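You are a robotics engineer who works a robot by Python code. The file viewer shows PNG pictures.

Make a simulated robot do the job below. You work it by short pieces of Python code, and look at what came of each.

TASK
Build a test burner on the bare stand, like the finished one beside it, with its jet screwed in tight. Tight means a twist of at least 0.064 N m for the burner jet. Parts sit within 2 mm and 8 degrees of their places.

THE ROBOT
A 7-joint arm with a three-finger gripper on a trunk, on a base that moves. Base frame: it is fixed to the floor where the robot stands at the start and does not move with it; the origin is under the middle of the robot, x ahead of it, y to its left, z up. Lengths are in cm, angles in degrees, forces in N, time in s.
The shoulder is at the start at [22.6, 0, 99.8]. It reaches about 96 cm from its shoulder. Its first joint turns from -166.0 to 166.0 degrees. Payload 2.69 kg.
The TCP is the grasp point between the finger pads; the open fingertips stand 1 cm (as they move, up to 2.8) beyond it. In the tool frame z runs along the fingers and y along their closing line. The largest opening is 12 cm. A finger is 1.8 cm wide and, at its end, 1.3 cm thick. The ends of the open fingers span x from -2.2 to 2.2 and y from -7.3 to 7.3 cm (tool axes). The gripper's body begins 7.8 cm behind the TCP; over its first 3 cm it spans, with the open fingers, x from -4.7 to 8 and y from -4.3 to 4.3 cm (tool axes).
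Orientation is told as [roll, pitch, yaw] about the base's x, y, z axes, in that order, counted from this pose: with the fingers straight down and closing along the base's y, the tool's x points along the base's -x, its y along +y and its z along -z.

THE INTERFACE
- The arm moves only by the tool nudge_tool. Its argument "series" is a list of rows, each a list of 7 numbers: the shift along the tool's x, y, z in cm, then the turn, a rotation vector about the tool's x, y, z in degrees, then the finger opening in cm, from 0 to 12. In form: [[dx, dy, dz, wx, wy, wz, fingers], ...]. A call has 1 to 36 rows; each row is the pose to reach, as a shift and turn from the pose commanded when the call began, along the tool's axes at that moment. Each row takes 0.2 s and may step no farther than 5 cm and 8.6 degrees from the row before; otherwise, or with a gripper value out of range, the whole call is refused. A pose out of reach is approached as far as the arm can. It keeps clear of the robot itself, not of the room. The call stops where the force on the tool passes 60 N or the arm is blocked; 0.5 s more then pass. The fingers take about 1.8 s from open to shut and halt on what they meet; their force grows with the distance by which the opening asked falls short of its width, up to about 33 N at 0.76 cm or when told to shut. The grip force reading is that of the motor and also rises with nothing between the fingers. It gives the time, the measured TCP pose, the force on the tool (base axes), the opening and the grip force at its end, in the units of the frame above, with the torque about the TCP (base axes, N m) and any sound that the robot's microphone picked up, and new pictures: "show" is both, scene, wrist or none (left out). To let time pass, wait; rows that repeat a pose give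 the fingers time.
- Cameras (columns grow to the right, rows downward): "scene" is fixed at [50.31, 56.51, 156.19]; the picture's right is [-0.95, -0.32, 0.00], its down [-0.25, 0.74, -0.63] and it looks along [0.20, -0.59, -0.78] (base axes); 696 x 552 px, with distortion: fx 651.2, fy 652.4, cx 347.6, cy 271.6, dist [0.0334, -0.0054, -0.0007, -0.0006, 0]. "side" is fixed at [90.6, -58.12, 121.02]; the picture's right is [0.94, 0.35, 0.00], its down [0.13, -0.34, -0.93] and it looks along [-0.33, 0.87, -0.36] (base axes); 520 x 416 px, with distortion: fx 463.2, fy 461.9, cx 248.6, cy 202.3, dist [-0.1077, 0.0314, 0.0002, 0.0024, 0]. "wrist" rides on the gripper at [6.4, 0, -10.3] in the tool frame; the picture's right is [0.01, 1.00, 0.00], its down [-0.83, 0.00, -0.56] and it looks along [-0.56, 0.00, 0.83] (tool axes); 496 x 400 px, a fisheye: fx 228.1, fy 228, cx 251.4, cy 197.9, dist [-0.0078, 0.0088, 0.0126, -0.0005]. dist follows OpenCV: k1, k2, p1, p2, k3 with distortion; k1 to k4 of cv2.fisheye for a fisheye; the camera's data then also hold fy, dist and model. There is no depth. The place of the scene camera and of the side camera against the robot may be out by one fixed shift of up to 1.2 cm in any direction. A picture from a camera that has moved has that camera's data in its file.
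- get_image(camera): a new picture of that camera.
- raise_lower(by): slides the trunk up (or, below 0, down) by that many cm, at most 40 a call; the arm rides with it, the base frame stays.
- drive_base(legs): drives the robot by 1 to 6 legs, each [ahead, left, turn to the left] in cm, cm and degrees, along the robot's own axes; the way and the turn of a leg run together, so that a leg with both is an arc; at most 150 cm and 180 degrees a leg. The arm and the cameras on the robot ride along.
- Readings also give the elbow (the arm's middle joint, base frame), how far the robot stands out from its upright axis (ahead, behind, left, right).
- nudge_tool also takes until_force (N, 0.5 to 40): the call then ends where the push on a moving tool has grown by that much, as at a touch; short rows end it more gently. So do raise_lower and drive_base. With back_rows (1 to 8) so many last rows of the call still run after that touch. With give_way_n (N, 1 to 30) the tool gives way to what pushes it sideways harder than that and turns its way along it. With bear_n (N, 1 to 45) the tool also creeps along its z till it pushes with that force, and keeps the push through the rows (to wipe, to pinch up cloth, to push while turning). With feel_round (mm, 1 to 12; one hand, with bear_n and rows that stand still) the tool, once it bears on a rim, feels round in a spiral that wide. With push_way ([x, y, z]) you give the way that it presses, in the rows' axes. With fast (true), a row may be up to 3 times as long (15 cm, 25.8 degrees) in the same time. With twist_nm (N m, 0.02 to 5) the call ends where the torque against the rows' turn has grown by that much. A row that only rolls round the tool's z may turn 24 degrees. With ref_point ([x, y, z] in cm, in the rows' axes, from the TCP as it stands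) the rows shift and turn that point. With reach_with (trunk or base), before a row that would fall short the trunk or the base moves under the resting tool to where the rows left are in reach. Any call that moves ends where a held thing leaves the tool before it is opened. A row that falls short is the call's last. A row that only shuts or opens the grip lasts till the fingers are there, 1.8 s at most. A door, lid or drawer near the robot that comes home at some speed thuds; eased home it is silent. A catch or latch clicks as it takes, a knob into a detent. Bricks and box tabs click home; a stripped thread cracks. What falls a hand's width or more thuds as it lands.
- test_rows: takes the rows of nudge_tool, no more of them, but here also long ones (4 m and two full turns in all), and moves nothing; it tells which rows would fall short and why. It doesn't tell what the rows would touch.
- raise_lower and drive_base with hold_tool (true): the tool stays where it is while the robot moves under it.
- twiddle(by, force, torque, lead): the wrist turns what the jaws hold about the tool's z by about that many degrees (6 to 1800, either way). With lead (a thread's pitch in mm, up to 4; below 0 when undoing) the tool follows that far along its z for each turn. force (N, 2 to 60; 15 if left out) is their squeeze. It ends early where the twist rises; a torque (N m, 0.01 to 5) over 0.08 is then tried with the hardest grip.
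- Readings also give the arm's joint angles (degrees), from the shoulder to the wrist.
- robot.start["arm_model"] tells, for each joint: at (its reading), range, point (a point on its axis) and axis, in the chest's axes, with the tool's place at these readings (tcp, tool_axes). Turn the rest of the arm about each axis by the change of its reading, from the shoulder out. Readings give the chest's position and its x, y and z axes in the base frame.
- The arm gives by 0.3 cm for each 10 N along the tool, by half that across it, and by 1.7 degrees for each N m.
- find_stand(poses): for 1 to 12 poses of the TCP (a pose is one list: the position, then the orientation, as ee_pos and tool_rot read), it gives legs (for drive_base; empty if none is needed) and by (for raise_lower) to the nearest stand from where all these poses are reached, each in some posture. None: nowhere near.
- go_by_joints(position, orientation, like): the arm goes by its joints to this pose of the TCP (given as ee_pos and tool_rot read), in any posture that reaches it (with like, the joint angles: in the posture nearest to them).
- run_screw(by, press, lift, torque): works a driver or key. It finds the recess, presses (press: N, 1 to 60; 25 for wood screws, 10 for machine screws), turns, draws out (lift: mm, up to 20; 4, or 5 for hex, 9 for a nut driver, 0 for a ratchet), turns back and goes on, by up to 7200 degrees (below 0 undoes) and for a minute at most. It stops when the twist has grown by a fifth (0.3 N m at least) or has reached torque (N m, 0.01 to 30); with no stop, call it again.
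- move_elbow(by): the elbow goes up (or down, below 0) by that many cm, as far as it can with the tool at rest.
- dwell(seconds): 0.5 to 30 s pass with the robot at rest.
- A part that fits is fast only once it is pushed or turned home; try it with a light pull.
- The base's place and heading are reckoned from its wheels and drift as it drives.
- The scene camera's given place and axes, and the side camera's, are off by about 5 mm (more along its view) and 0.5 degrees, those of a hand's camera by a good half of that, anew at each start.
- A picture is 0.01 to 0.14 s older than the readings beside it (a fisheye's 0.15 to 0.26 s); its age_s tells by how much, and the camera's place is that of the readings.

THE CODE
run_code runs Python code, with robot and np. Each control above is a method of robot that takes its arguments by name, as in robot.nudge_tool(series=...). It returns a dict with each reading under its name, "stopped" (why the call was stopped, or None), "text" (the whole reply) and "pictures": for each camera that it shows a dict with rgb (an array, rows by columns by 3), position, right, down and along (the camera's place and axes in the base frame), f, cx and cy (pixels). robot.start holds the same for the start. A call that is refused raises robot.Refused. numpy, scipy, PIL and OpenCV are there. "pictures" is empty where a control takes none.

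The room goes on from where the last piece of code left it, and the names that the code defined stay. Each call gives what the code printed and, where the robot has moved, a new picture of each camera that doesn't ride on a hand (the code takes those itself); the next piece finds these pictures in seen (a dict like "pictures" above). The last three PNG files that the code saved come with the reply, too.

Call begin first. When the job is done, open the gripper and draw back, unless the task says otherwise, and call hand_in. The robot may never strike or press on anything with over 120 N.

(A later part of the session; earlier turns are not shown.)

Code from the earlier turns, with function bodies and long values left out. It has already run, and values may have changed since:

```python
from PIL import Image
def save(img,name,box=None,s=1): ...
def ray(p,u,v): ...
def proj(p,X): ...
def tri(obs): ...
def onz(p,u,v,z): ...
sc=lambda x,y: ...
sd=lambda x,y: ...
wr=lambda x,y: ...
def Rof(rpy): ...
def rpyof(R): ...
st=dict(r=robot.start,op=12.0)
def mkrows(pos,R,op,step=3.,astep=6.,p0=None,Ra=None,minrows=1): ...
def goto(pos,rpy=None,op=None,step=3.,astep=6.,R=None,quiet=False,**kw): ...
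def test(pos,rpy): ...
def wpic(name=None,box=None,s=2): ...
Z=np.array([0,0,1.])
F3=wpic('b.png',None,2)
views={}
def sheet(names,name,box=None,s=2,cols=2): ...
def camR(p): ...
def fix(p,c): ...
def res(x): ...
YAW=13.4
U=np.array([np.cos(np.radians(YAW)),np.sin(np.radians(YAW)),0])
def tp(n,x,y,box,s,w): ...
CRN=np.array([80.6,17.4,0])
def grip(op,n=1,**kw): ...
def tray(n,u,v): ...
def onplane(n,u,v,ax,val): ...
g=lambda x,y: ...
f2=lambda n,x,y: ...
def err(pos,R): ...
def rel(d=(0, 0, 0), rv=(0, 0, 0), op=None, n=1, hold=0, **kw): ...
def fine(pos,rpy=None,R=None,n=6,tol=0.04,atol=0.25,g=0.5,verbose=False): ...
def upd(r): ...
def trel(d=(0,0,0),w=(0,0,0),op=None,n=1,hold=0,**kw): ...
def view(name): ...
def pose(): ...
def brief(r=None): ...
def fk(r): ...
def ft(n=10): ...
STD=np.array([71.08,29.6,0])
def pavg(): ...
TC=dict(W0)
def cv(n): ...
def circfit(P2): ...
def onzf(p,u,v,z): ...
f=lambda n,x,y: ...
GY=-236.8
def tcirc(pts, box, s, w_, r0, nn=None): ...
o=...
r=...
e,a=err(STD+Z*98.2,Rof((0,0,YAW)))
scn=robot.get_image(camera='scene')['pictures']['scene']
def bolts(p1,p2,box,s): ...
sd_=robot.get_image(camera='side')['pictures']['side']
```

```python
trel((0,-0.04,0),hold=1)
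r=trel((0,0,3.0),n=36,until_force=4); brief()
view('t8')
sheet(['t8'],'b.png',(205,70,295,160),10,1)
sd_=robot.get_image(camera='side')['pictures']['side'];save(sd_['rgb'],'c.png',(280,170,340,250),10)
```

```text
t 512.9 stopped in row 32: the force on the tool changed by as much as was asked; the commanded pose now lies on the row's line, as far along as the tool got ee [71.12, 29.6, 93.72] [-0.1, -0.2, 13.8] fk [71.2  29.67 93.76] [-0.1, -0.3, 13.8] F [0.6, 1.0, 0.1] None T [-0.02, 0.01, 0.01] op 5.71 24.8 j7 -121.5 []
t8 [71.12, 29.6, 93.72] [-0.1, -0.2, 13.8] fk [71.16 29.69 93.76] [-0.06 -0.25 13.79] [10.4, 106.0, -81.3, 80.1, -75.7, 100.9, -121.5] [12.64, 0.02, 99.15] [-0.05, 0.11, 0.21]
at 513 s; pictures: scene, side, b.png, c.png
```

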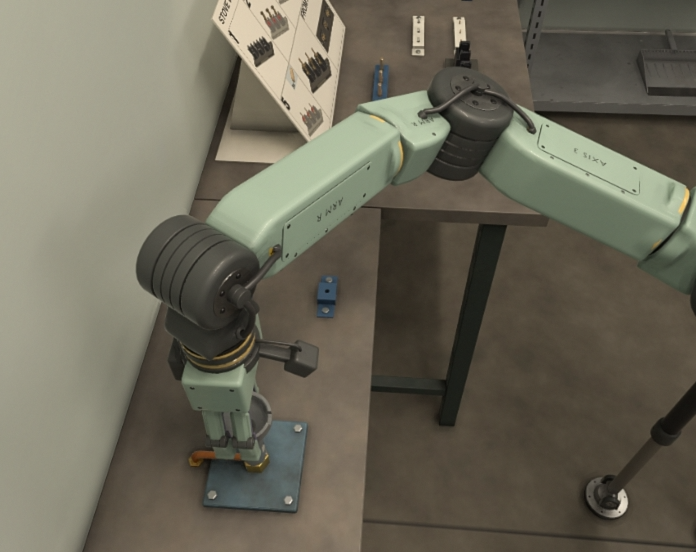

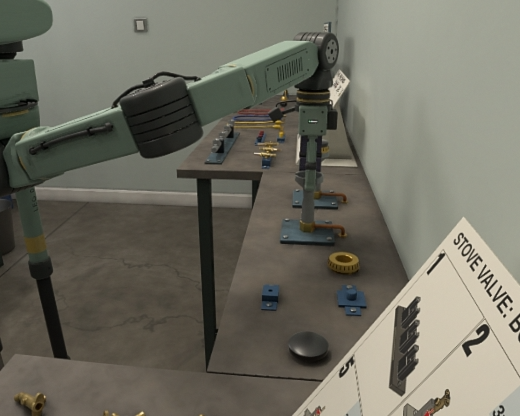

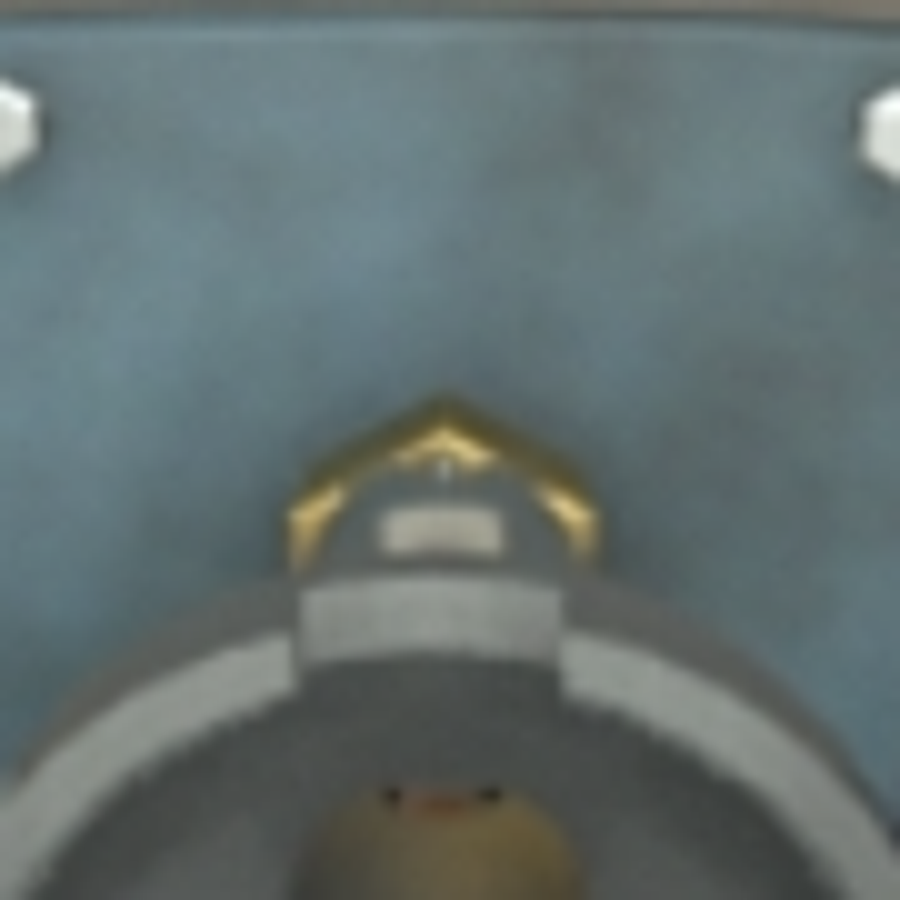

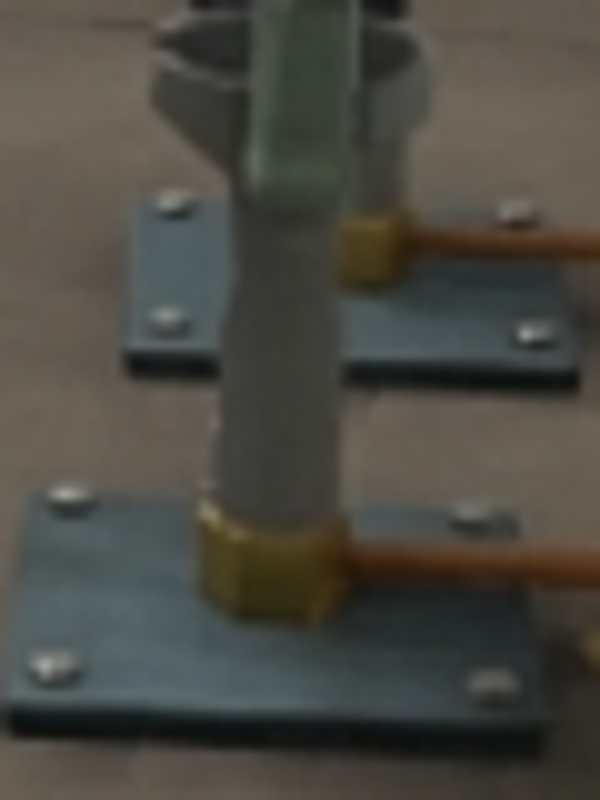

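```python
r=trel(n=8,bear_n=8); brief()
trel((0,0,-0.25),hold=2); brief()
grip(6.3,2); grip(8.0,1); view('t9')
rel((0,0,5),n=4); view('t10')
goto(STD-9*U+Z*99,(0,0,YAW),op=12,quiet=True)
goto(STD-9*U+Z*93,(0,-35,YAW),quiet=True); view('t11')
views['F3']=F3
sheet(['F3','t11'],'b.png',(195,90,295,270),6,2)
sheet(['t9','t10'],'a.png',(170,80,330,240),4.5,2)
```

```text
t 515.2 None ee [71.11, 29.58, 93.72] [0.0, -0.3, 13.8] fk [71.2  29.64 93.67] [-0.0, -0.3, 13.8] F [0.8, -0.4, 7.4] [0.84, -0.15, 6.49] T [-0.02, 0.0, 0.01] op 5.71 24.6 j7 -121.5 []
t 515.9 None ee [71.12, 29.59, 93.72] [-0.1, -0.3, 13.8] fk [71.13 29.69 93.67] [-0.1, -0.2, 13.9] F [-0.1, 0.5, 2.7] [0.38, 0.21, 3.14] T [0.02, -0.01, -0.02] op 5.71 25.0 j7 -121.5 []
t 516.7 None ee [71.14, 29.62, 93.63] [-0.1, -0.2, 13.8] fk [71.15 29.67 93.5 ] [-0.1, -0.3, 13.8] F [-0.3, -0.6, 0.4] [0.31, 0.13, 0.76] T [0.01, -0.02, -0.01] op 6.26 0.0 j7 -121.4 []
t 517.5 None ee [71.14, 29.63, 93.64] [-0.1, -0.3, 13.8] fk [71.2  29.66 93.52] [-0.1, -0.3, 13.7] F [-0.1, 0.3, -0.4] [-0.36, 0.05, -0.06] T [0.03, 0.02, -0.02] op 7.94 0.1 j7 -121.4 []
t9 [71.14, 29.63, 93.64] [-0.1, -0.3, 13.8] fk [71.15 29.67 93.5 ] [-0.09 -0.31 13.81] [10.5, 105.8, -81.4, 80.4, -75.9, 100.7, -121.4] [12.64, 0.02, 99.16] [0.26, 0.09, -0.04]
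t10 [70.98, 29.66, 98.49] [-0.1, -0.3, 13.8] fk [71.06 29.65 98.47] [-0.04 -0.19 13.76] [9.0, 109.5, -79.0, 75.7, -73.4, 104.8, -123.0] [12.64, 0.02, 99.16] [0.14, -0.08, 0.12]
t11 [62.4, 27.52, 93.3] [-0.1, -34.9, 13.4] fk [62.46 27.51 93.15] [ -0.03 -34.85  13.41] [25.5, 109.4, -76.5, 126.7, -101.4, 88.9, -89.4] [12.47, -0.01, 99.2] [-0.15, -0.05, -0.21]
at 523 s; pictures: scene, side, b.png, a.png
```

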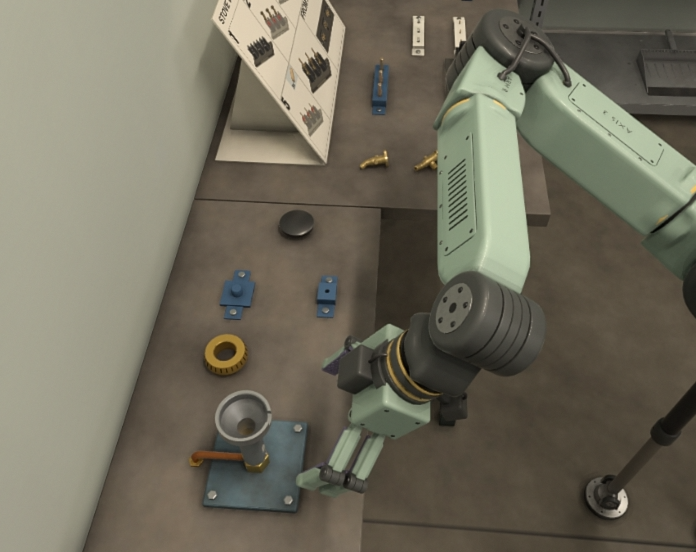

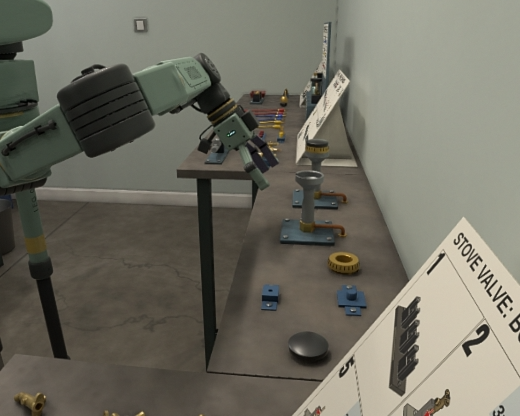

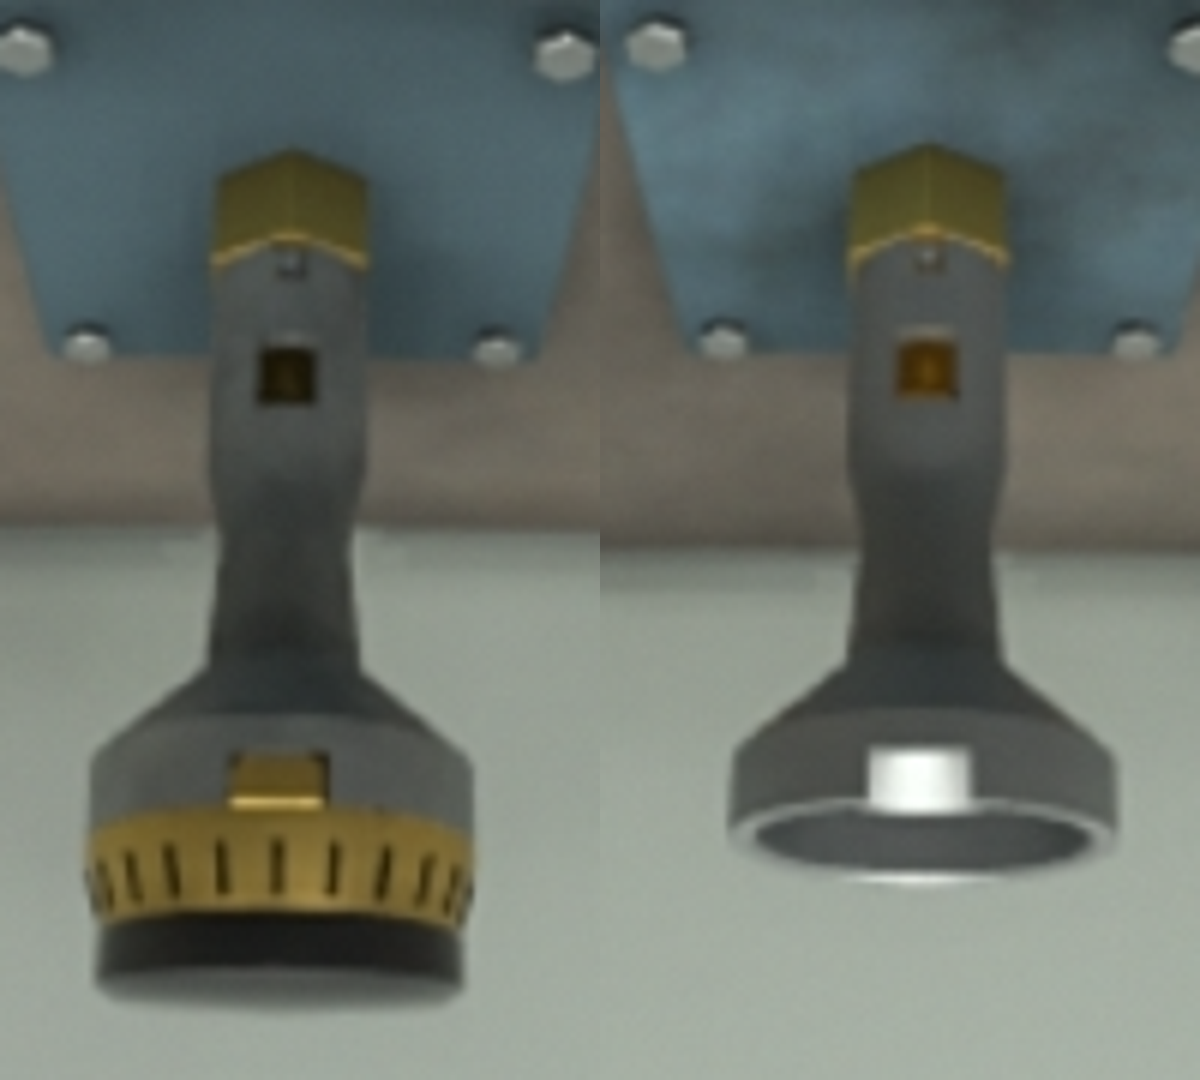

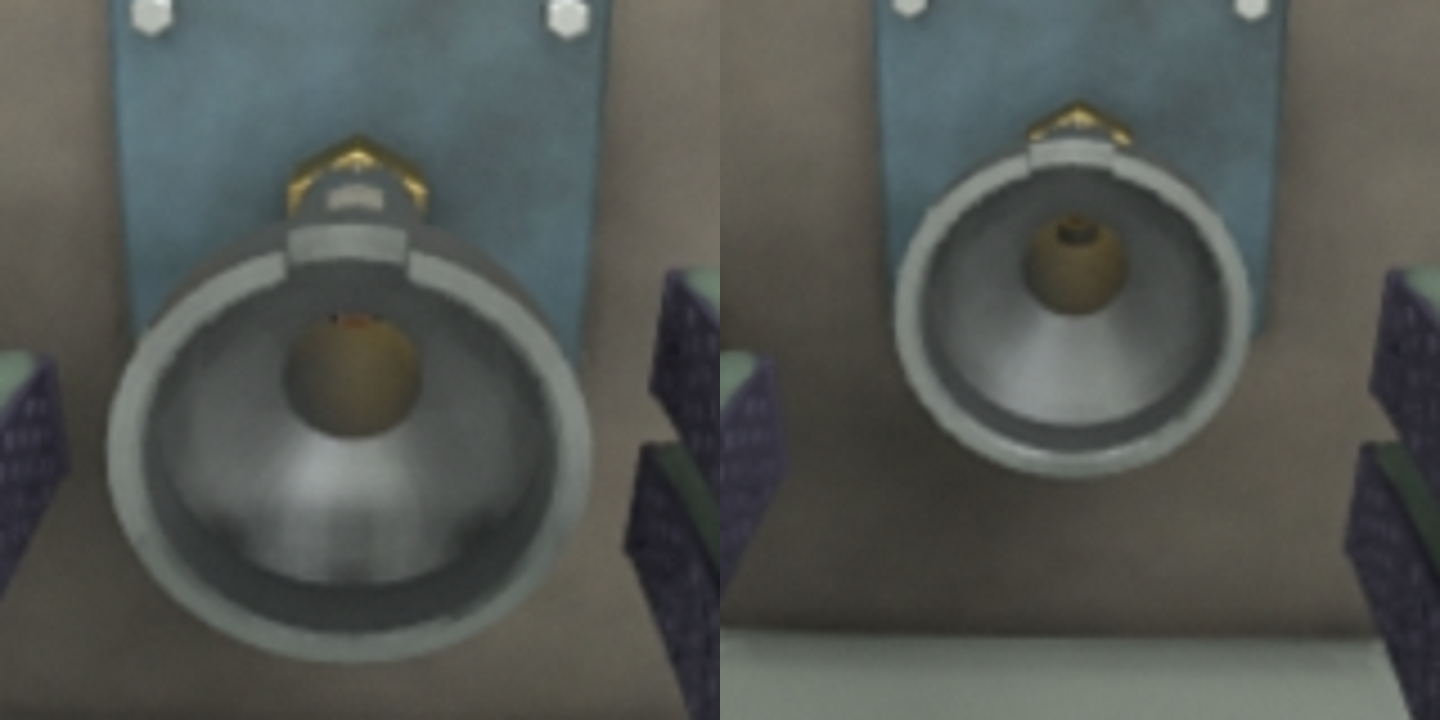

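```python
def avgimg(cam,n=6): return np.mean([robot.get_image(camera=cam)['pictures'][cam]['rgb'].astype(float) for i in range(n)],0)
def gam(a,g=0.7): return (255*(np.clip(a,0,255)/255.)**g).astype(np.uint8)
save(gam(avgimg('side')),'a.png',(320,243,368,283),18)
save(gam(avgimg('scene')),'b.png',(196,325,256,385),14)
def crop_at(n,X,h=32,s=6):
    p=cv(n);u,v=proj(p,X)[0];u,v=int(u),int(v)
    return Image.fromarray(gam(p['rgb'])).crop((u-h,v-h,u+h,v+h)).resize((2*h*s,2*h*s),Image.BICUBIC)
o=Image.new('RGB',(384*3,384*2))
for i,n in enumerate(['d0','t0','t2','t3','k0','t11']): o.paste(crop_at(n,CRN+Z*81),((i%3)*384,(i//3)*384))
o.save('c.png')
```

```text
at 523 s; pictures: a.png, b.png, c.png
```

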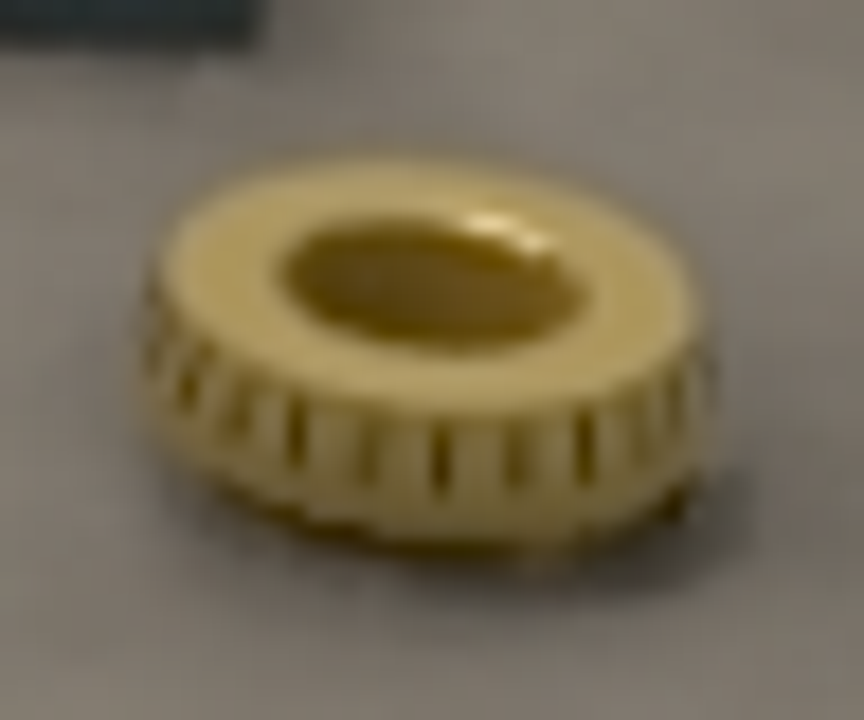

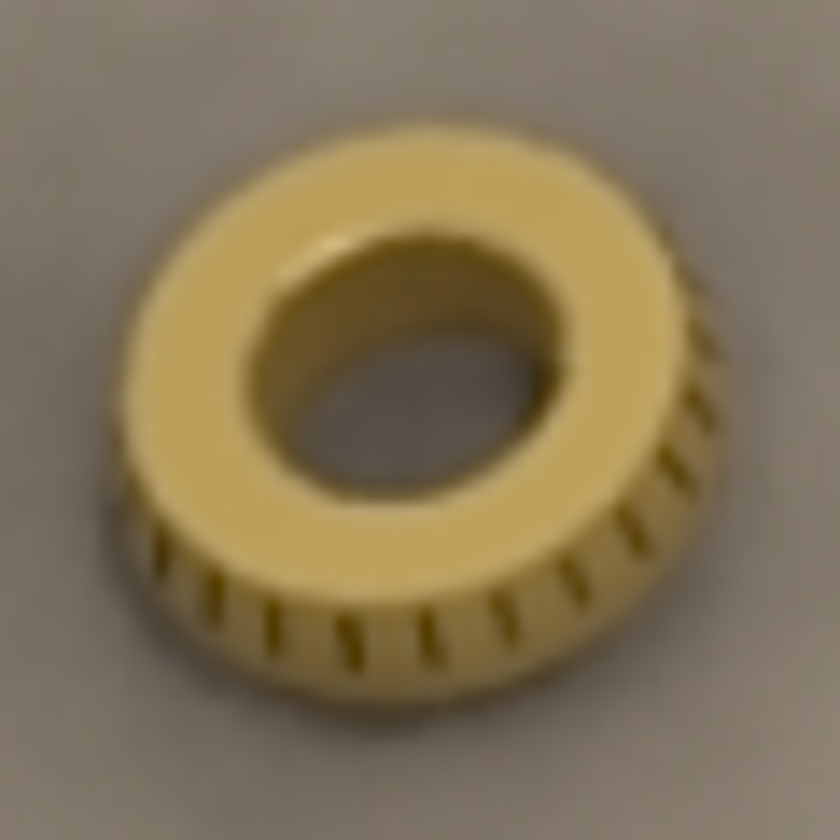

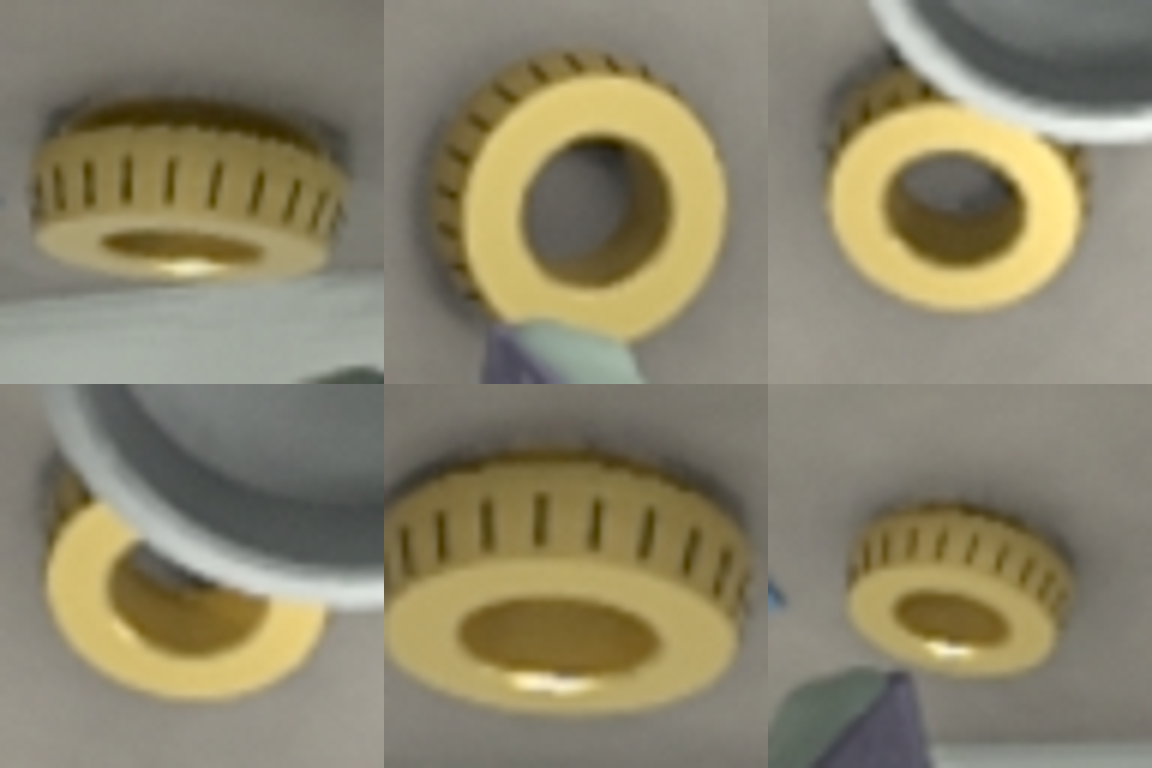

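```python
goto(STD-10*U+Z*100,(0,0,YAW),op=7,quiet=True)
goto(np.array([74,9,97.]),(0,0,YAW),quiet=True)
trel(w=(0,0,253.4),n=18); brief()
A=lambda a:np.array([np.cos(np.radians(a)),np.sin(np.radians(a)),0])
goto(CRN+5*A(-65)+Z*92,(0,0,120),quiet=True,step=2)
goto(CRN+5*A(-65)+Z*86,(0,-15,115),quiet=True,step=1.5,until_force=8); view('k1'); print(st['r']['elbow'])
save(views['k1']['rgb'],'a.png',None,2)
crop_at('k1',CRN+Z*81,48,10).save('b.png')
```

```text
t 530.5 None ee [73.85, 8.77, 97.19] [0.1, -0.1, 119.5] fk [73.93  8.8  97.13] [0.1, -0.1, 119.5] F [0.3, -0.3, -0.7] None T [0.01, -0.01, 0.0] op 7.0 0.1 j7 113.8 []
k1 [82.85, 13.24, 86.36] [-0.3, -14.9, 115.3] fk [82.88 13.13 86.25] [ -0.25 -14.99 115.41] [26.9, 99.9, -88.9, 66.7, -66.9, 90.7, 105.6] [12.49, 0.01, 99.13] [0.08, 0.0, -0.23]
[55.7, -13.0, 105.31]
at 535 s; pictures: scene, side, a.png, b.png
```

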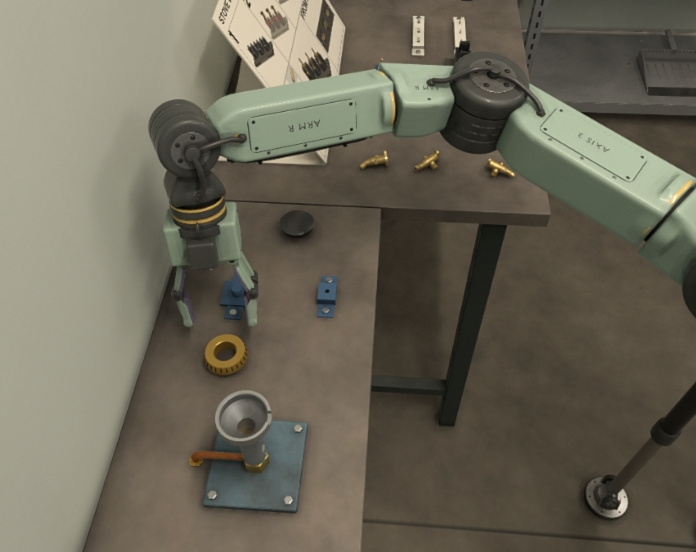

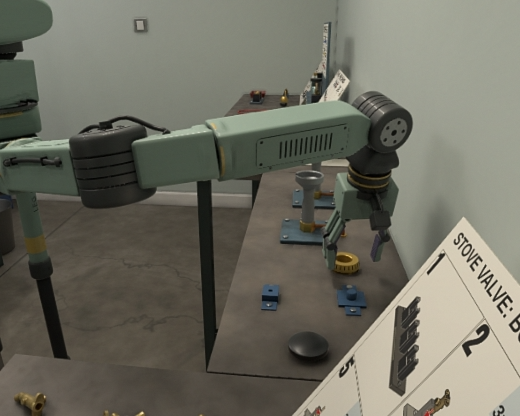

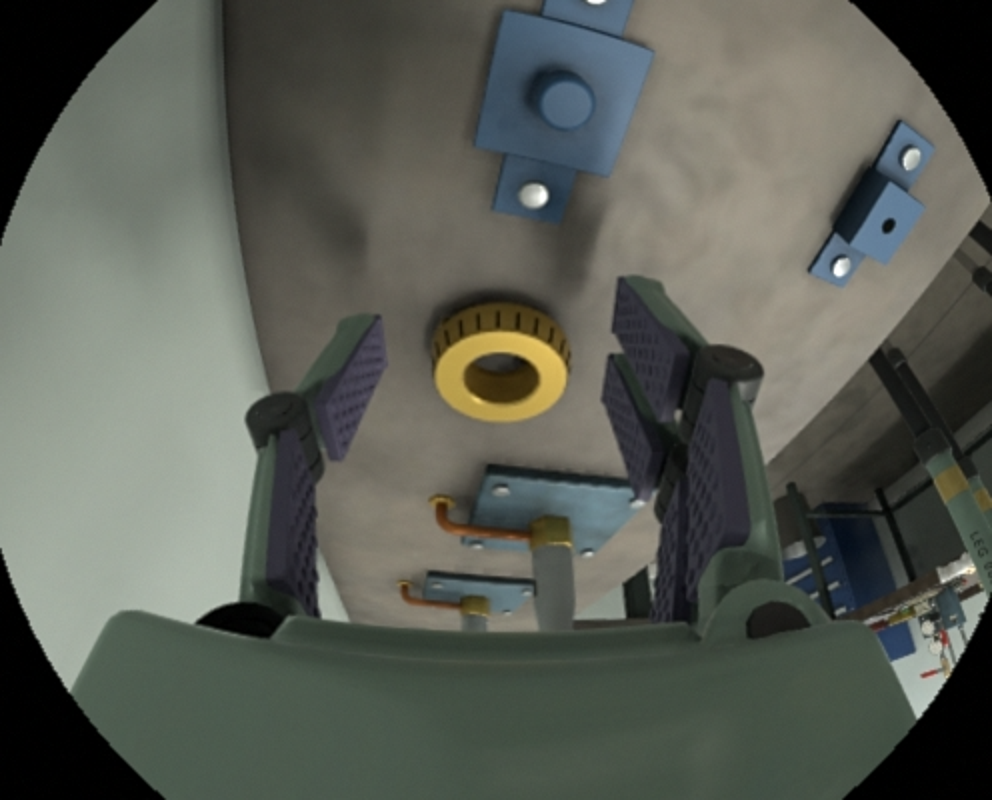

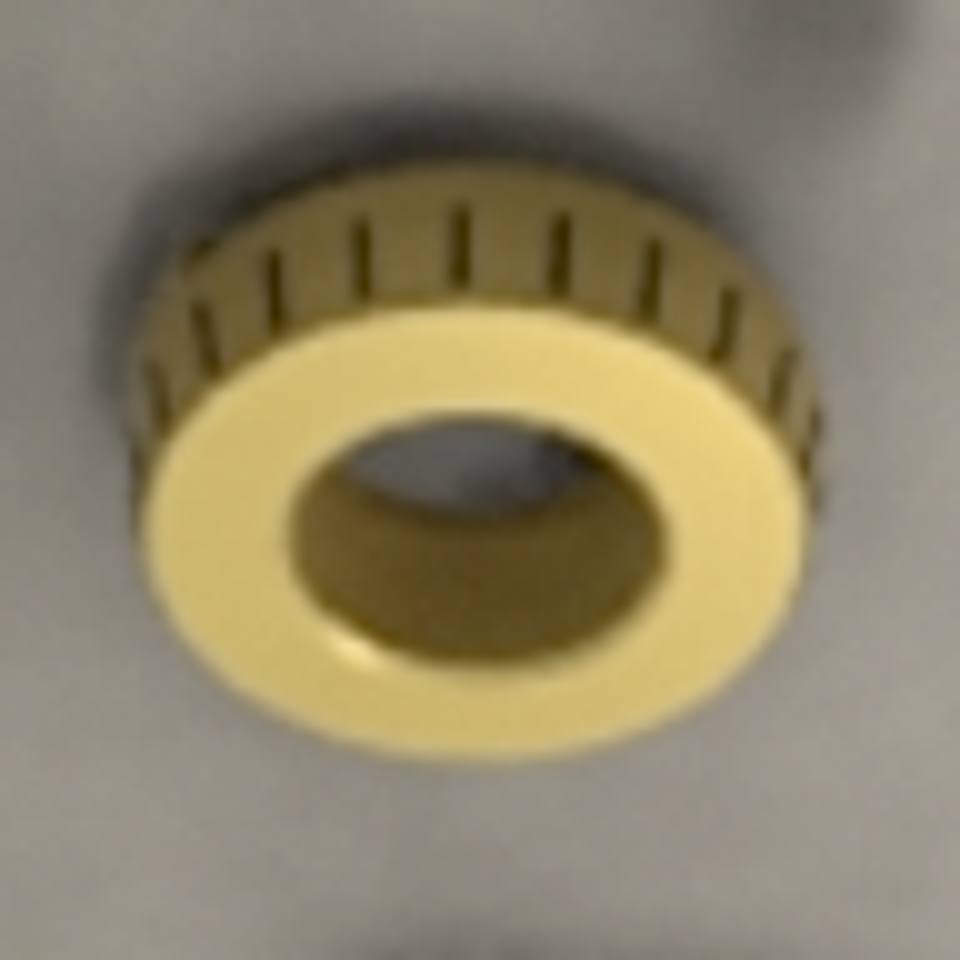

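```python
def pl(u,v,ax,val):
    o,d=ray(TC,u,v);return (o+d*(val-o[ax])/d[ax]).round(2)
print('op2.1',pl(190+328/8-.5,110+366/8-.5,0,.9),pl(190+610/8-.5,110+203/8-.5,0,2.2))
print('op5.7',pl(160+196/5-.5,60+480/5-.5,0,.9),pl(160+686/5-.5,60+387/5-.5,0,2.2))
print('op7.6',pl(160+123/5-.5,100+293/5-.5,0,.9),pl(160+777/5-.5,100+199/5-.5,0,2.2))
print('op12',pl(288/2-.5,341/2-.5,0,.9),pl(718/2-.5,302/2-.5,0,2.2))
p=cv('k1');u0,v0=proj(p,CRN+Z*81)[0].astype(int)
g=lambda x,y:(u0-48+x/10-.5,v0-48+y/10-.5)
top=[(143,535),(808,525),(470,303),(490,763),(245,365),(705,362),(250,705),(715,700)]
inner=[(288,535),(670,545),(470,413),(480,668)]
for z in (81.8,82.0,82.2,82.4):
    c,r_,s_=circfit([onzf(p,*g(*q),z) for q in top]);c2,r2,_=circfit([onzf(p,*g(*q),z) for q in inner])
    az=lambda q,dz:(lambda X:(np.degrees(np.arctan2(X[1]-c[1],X[0]-c[0])).round(1),np.linalg.norm(X[:2]-c).round(2)))(onzf(p,*g(*q),z-dz))
    print(z,c.round(2),round(r_,2),round(s_,3),c2.round(2),round(r2,2),[az(q,0.2) for q in [(212,372),(277,325),(364,297),(461,288),(558,294),(648,316),(722,360)]],'lug',az((205,237),2.0),'ring bottom',az((470,160),1.4))
```

```text
op2.1 [ 0.9  -1.11  2.58] [2.2  1.01 2.65]
op5.7 [ 0.9  -3.11  2.63] [2.2  2.83 2.43]
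op7.6 [ 0.9  -3.98  2.29] [2.2  3.88 2.14]
op12 [ 0.9  -6.15  0.81] [2.2  6.11 0.72]
81.8 [80.72 17.48] 2.75 0.021 [80.76 17.36] 1.54 [(np.float64(-17.2), np.float64(2.78)), (np.float64(-31.9), np.float64(2.8)), (np.float64(-46.8), np.float64(2.77)), (np.float64(-62.0), np.float64(2.73)), (np.float64(-77.2), np.float64(2.74)), (np.float64(-92.1), np.float64(2.77)), (np.float64(-107.4), np.float64(2.76))] lug (np.float64(-12.5), np.float64(2.88)) ring bottom (np.float64(-63.4), np.float64(3.01))
82.0 [80.81 17.28] 2.71 0.02 [80.85 17.17] 1.51 [(np.float64(-17.1), np.float64(2.73)), (np.float64(-31.9), np.float64(2.76)), (np.float64(-46.8), np.float64(2.72)), (np.float64(-62.0), np.float64(2.68)), (np.float64(-77.2), np.float64(2.69)), (np.float64(-92.1), np.float64(2.73)), (np.float64(-107.4), np.float64(2.71))] lug (np.float64(-12.1), np.float64(2.82)) ring bottom (np.float64(-63.4), np.float64(2.95))
82.2 [80.9  17.09] 2.67 0.02 [80.94 16.98] 1.49 [(np.float64(-17.1), np.float64(2.69)), (np.float64(-31.8), np.float64(2.71)), (np.float64(-46.7), np.float64(2.67)), (np.float64(-62.0), np.float64(2.63)), (np.float64(-77.2), np.float64(2.64)), (np.float64(-92.1), np.float64(2.68)), (np.float64(-107.5), np.float64(2.67))] lug (np.float64(-11.6), np.float64(2.77)) ring bottom (np.float64(-63.4), np.float64(2.89))
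82.4 [81.  16.9] 2.63 0.02 [81.03 16.78] 1.47 [(np.float64(-17.0), np.float64(2.64)), (np.float64(-31.8), np.float64(2.66)), (np.float64(-46.7), np.float64(2.63)), (np.float64(-62.0), np.float64(2.59)), (np.float64(-77.3), np.float64(2.6)), (np.float64(-92.2), np.float64(2.64)), (np.float64(-107.5), np.float64(2.62))] lug (np.float64(-11.1), np.float64(2.71)) ring bottom (np.float64(-63.3), np.float64(2.82))
at 535 s; pictures: none, as the robot has not moved
```

```python
CRN=np.array([80.75,17.35,0])
goto(CRN+3*A(-80)+Z*88,(0,0,120),quiet=True,step=1.5)
goto(CRN+Z*86.5,(0,0,148),quiet=True,step=1.5,op=7.4,until_force=8); view('k2')
sheet(['k2'],'b.png',(190,95,310,215),8,1)
```

```text
k2 [80.78, 17.28, 86.61] [-0.1, -0.3, 147.9] fk [80.72 17.36 86.43] [ -0.02  -0.35 147.94] [21.2, 103.4, -90.9, 74.1, -76.5, 92.8, 85.2] [12.55, 0.01, 99.24] [0.14, -0.24, -0.34]
at 539 s; pictures: scene, side, b.png
```

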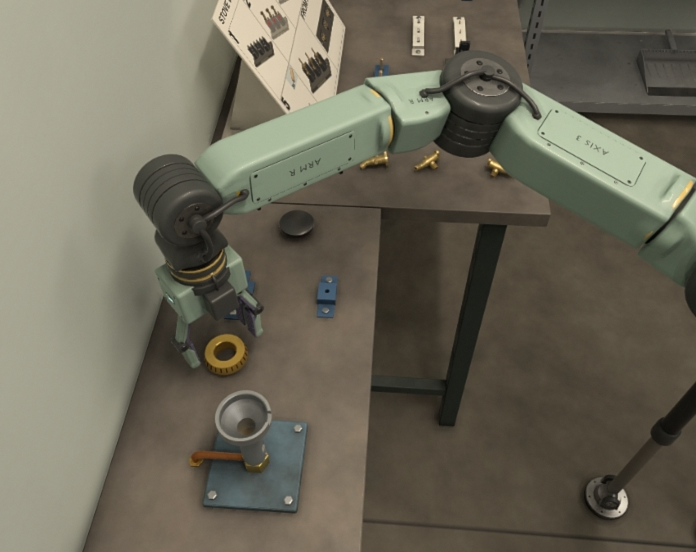

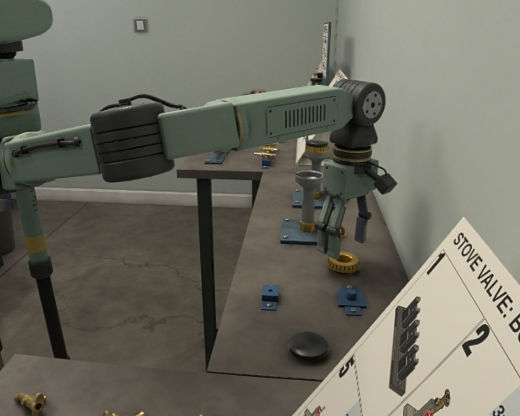

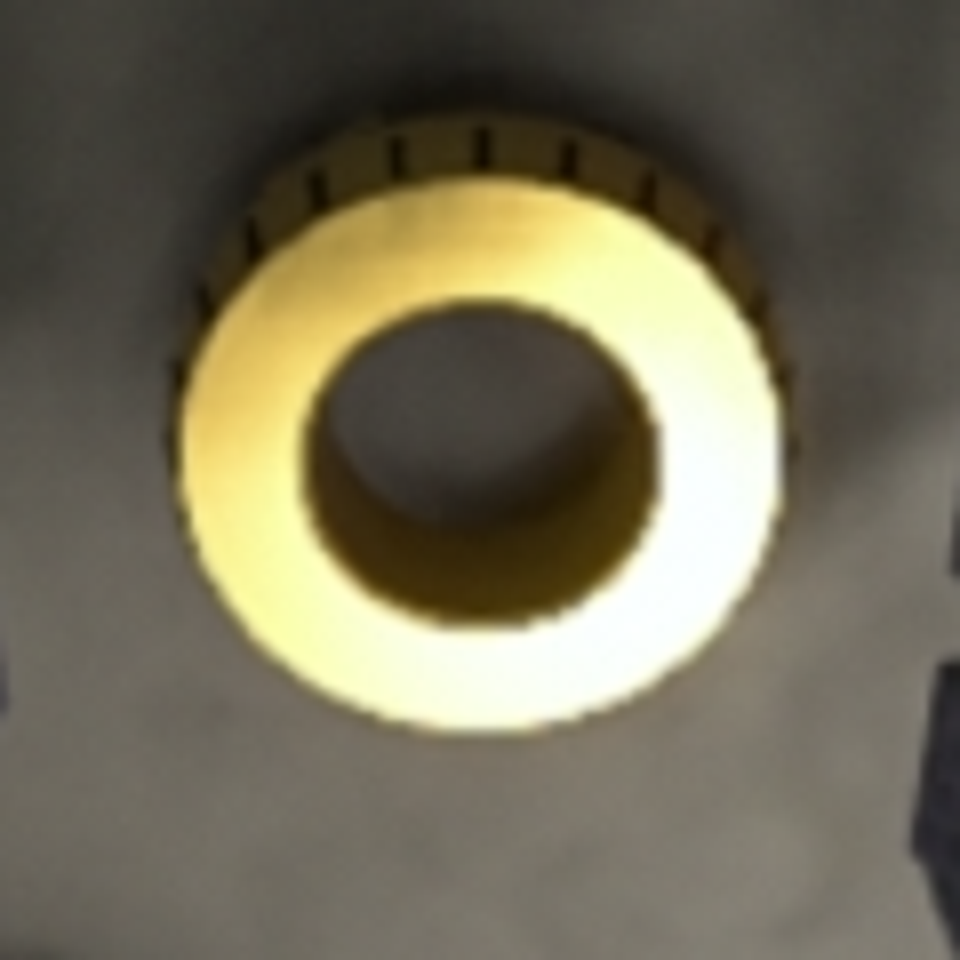

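```python
p2=cv('k2');g2=lambda x,y:(190+x/8-.5,95+y/8-.5)
top2=[(180,450),(783,455),(482,175),(482,735),(268,255),(697,255),(268,660),(695,660)]
in2=[(303,463),(661,463),(482,297),(482,630)]
for z in (81.6,81.8,82.0,82.2):
    c,r_,s_=circfit([onzf(p2,*g2(*q),z) for q in top2]);c2,r2,_=circfit([onzf(p2,*g2(*q),z) for q in in2])
    c1,r1,_=circfit([onzf(p,*g(*q),z) for q in top])
    print(z,c.round(2),round(r_,2),round(s_,3),c2.round(2),round(r2,2),'| k1',c1.round(2),round(r1,2))
print(tcirc(top2,(190,95),8,(960,960),2.7,[(482,168)]))
print(tcirc(in2,(190,95),8,(960,960),1.6))
print(tri([(cv('k0'),180+355/8-.5,130+390/8-.5),(p,*g(479,540)),(p2,*g2(482,463))]))
```

```text
81.6 [80.71 17.28] 2.76 0.024 [80.74 17.26] 1.62 | k1 [80.63 17.67] 2.8
81.8 [80.78 17.24] 2.72 0.024 [80.81 17.21] 1.6 | k1 [80.72 17.48] 2.75
82.0 [80.85 17.19] 2.69 0.024 [80.88 17.17] 1.58 | k1 [80.81 17.28] 2.71
82.2 [80.92 17.15] 2.65 0.023 [80.96 17.12] 1.56 | k1 [80.9  17.09] 2.67
{'c': array([0.165, 0.069, 4.572]), 'sd': np.float64(0.023), 'az': np.float64(-0.1)}
{'c': array([0.147, 0.071, 4.706]), 'sd': np.float64(0.011)}
(array([80.85, 17.19, 81.83]), [0.02, 0.05, 0.04])
at 539 s; pictures: none, as the robot has not moved
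```

```python
trel((0.15,0.06,1.5),n=3,op=6.8,hold=1)
r=trel((0,0,1.55),n=8,hold=2,until_force=4); brief()
view('k3')
grip(6.1); grip(5.6,2); grip(5.05,3); view('k4')
r=rel((0,0,3),n=10,hold=1); brief(); view('k5')
sheet(['k3','k4','k5'],'b.png',(180,100,320,240),3.5,3)
sd_=robot.get_image(camera='side')['pictures']['side'];save(gam(sd_['rgb']),'c.png',(310,215,380,285),12)
```

```text
t 542.0 None ee [80.65, 17.09, 83.43] [-0.1, -0.3, 147.9] fk [80.76 17.16 83.26] [0.1, -0.4, 147.9] F [-0.7, 0.2, -0.4] [-0.08, 0.47, 0.09] T [0.04, 0.01, -0.03] op 6.74 0.0 j7 85.7 []
k3 [80.64, 17.09, 83.44] [-0.1, -0.3, 147.9] fk [80.76 17.16 83.26] [  0.05  -0.39 147.86] [21.7, 101.2, -92.7, 75.5, -78.1, 90.3, 85.7] [12.55, 0.01, 99.24] [-0.11, -0.02, -0.02]
t 543.1 None ee [80.65, 17.09, 83.44] [-0.1, -0.3, 147.9] fk [80.76 17.16 83.26] [0.1, -0.4, 147.9] F [0.0, -0.7, 0.4] [0.12, 0.03, -0.14] T [0.0, 0.0, 0.03] op 6.05 0.1 j7 85.7 []
t 543.9 None ee [80.65, 17.1, 83.45] [-0.1, -0.3, 147.9] fk [80.76 17.16 83.26] [0.1, -0.4, 147.9] F [-0.6, -0.5, 0.6] [0.07, -0.18, 0.05] T [0.0, 0.01, 0.02] op 5.6 1.3 j7 85.7 []
t 545.1 None ee [80.64, 17.1, 83.45] [-0.1, -0.3, 147.9] fk [80.76 17.16 83.26] [0.1, -0.4, 147.9] F [-0.9, 0.0, 0.4] [0.03, 0.36, -0.01] T [0.08, 0.03, -0.01] op 5.6 19.3 j7 85.7 []
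k4 [80.65, 17.1, 83.45] [0.0, -0.4, 147.8] fk [80.76 17.16 83.26] [  0.05  -0.39 147.86] [21.7, 101.2, -92.7, 75.5, -78.1, 90.3, 85.7] [12.55, 0.01, 99.24] [0.06, 0.42, 0.28]
t 548.0 None ee [80.78, 17.32, 86.45] [0.0, -0.4, 147.8] fk [80.71 17.33 86.31] [0.1, -0.4, 148.0] F [0.5, 0.6, -2.3] None T [0.0, -0.03, 0.03] op 5.6 19.0 j7 85.1 []
k5 [80.77, 17.3, 86.47] [0.0, -0.4, 147.8] fk [80.74 17.29 86.38] [ -0.03  -0.3  147.89] [21.3, 103.5, -91.1, 74.2, -76.4, 92.6, 85.2] [12.57, 0.01, 99.24] [-0.23, 0.38, -2.76]
at 549 s; pictures: scene, side, b.png, c.png
```

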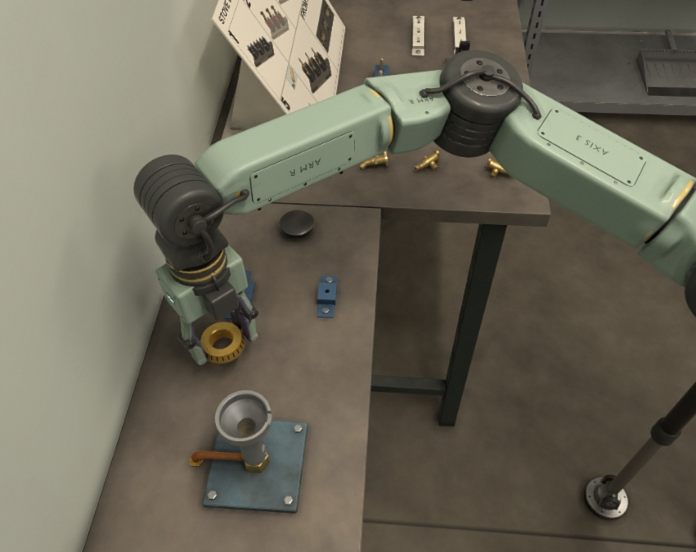

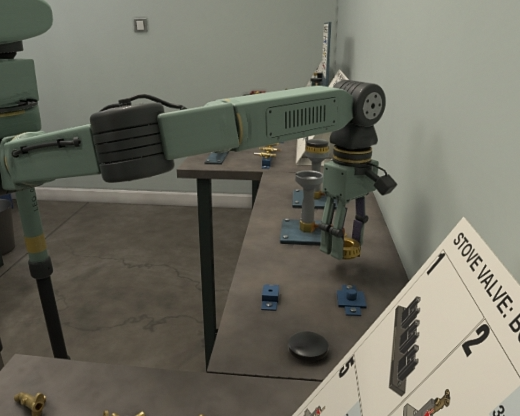

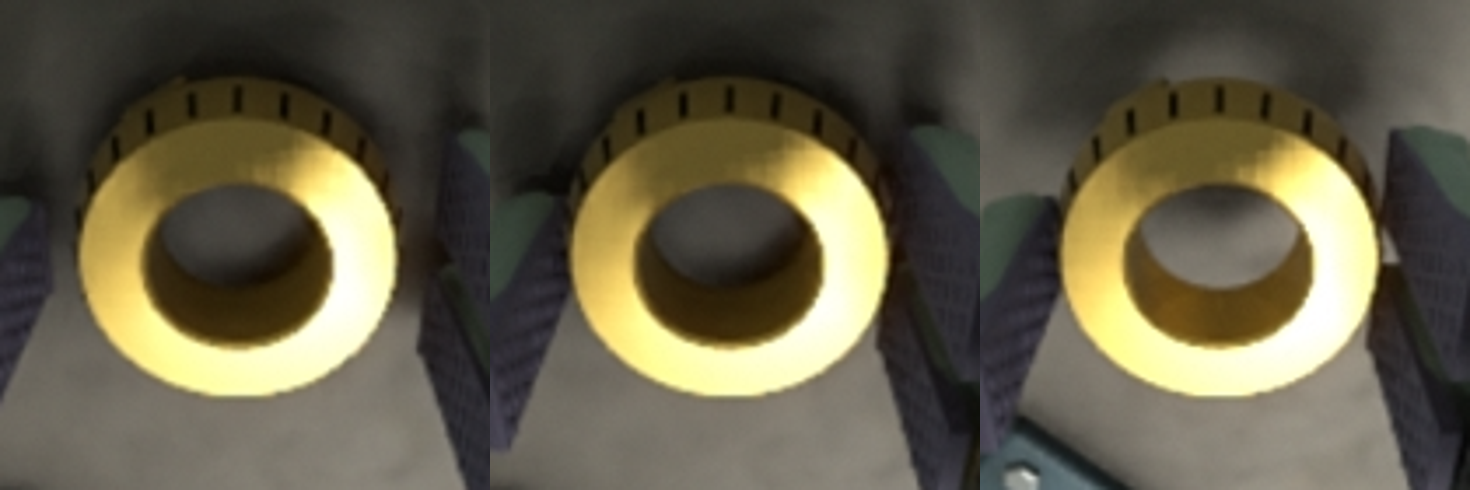

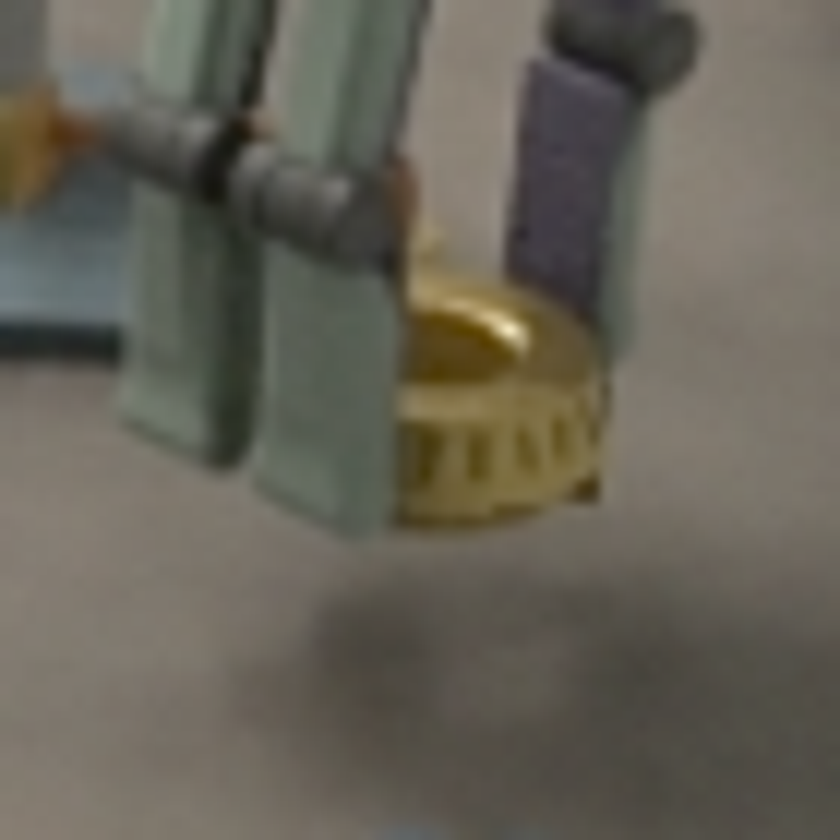

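```python
rel((0,0,6),n=4)
goto(np.array([76,13,100.]),(0,0,148),quiet=True,step=2)
trel(w=(0,0,-195.4),n=20); brief()
goto(STD+Z*100,(0,0,-16.6),quiet=True,step=2)
e,a=err(STD+Z*99.5,Rof((0,0,-16.6)));rel(e,a*.7,n=2,hold=2)
view('k6')
sheet(['k6'],'b.png',(180,80,320,240),7,1)
sd_=robot.get_image(camera='side')['pictures']['side'];save(gam(sd_['rgb']),'c.png',(280,130,340,200),12)
```

```text
t 555.7 None ee [75.98, 13.06, 100.14] [0.3, -0.2, -16.6] fk [ 76.02  13.09 100.01] [0.3, -0.4, -16.7] F [0.0, -0.9, -2.6] None T [0.01, 0.0, 0.01] op 5.6 18.7 j7 -107.6 []
k6 [71.16, 29.53, 99.69] [-0.2, 0.3, -16.3] fk [71.12 29.55 99.44] [ -0.14   0.11 -16.24] [8.5, 110.0, -78.4, 74.2, -73.1, 106.1, -93.6] [12.56, 0.02, 99.28] [0.18, -0.23, -2.46]
at 559 s; pictures: scene, side, b.png, c.png
```

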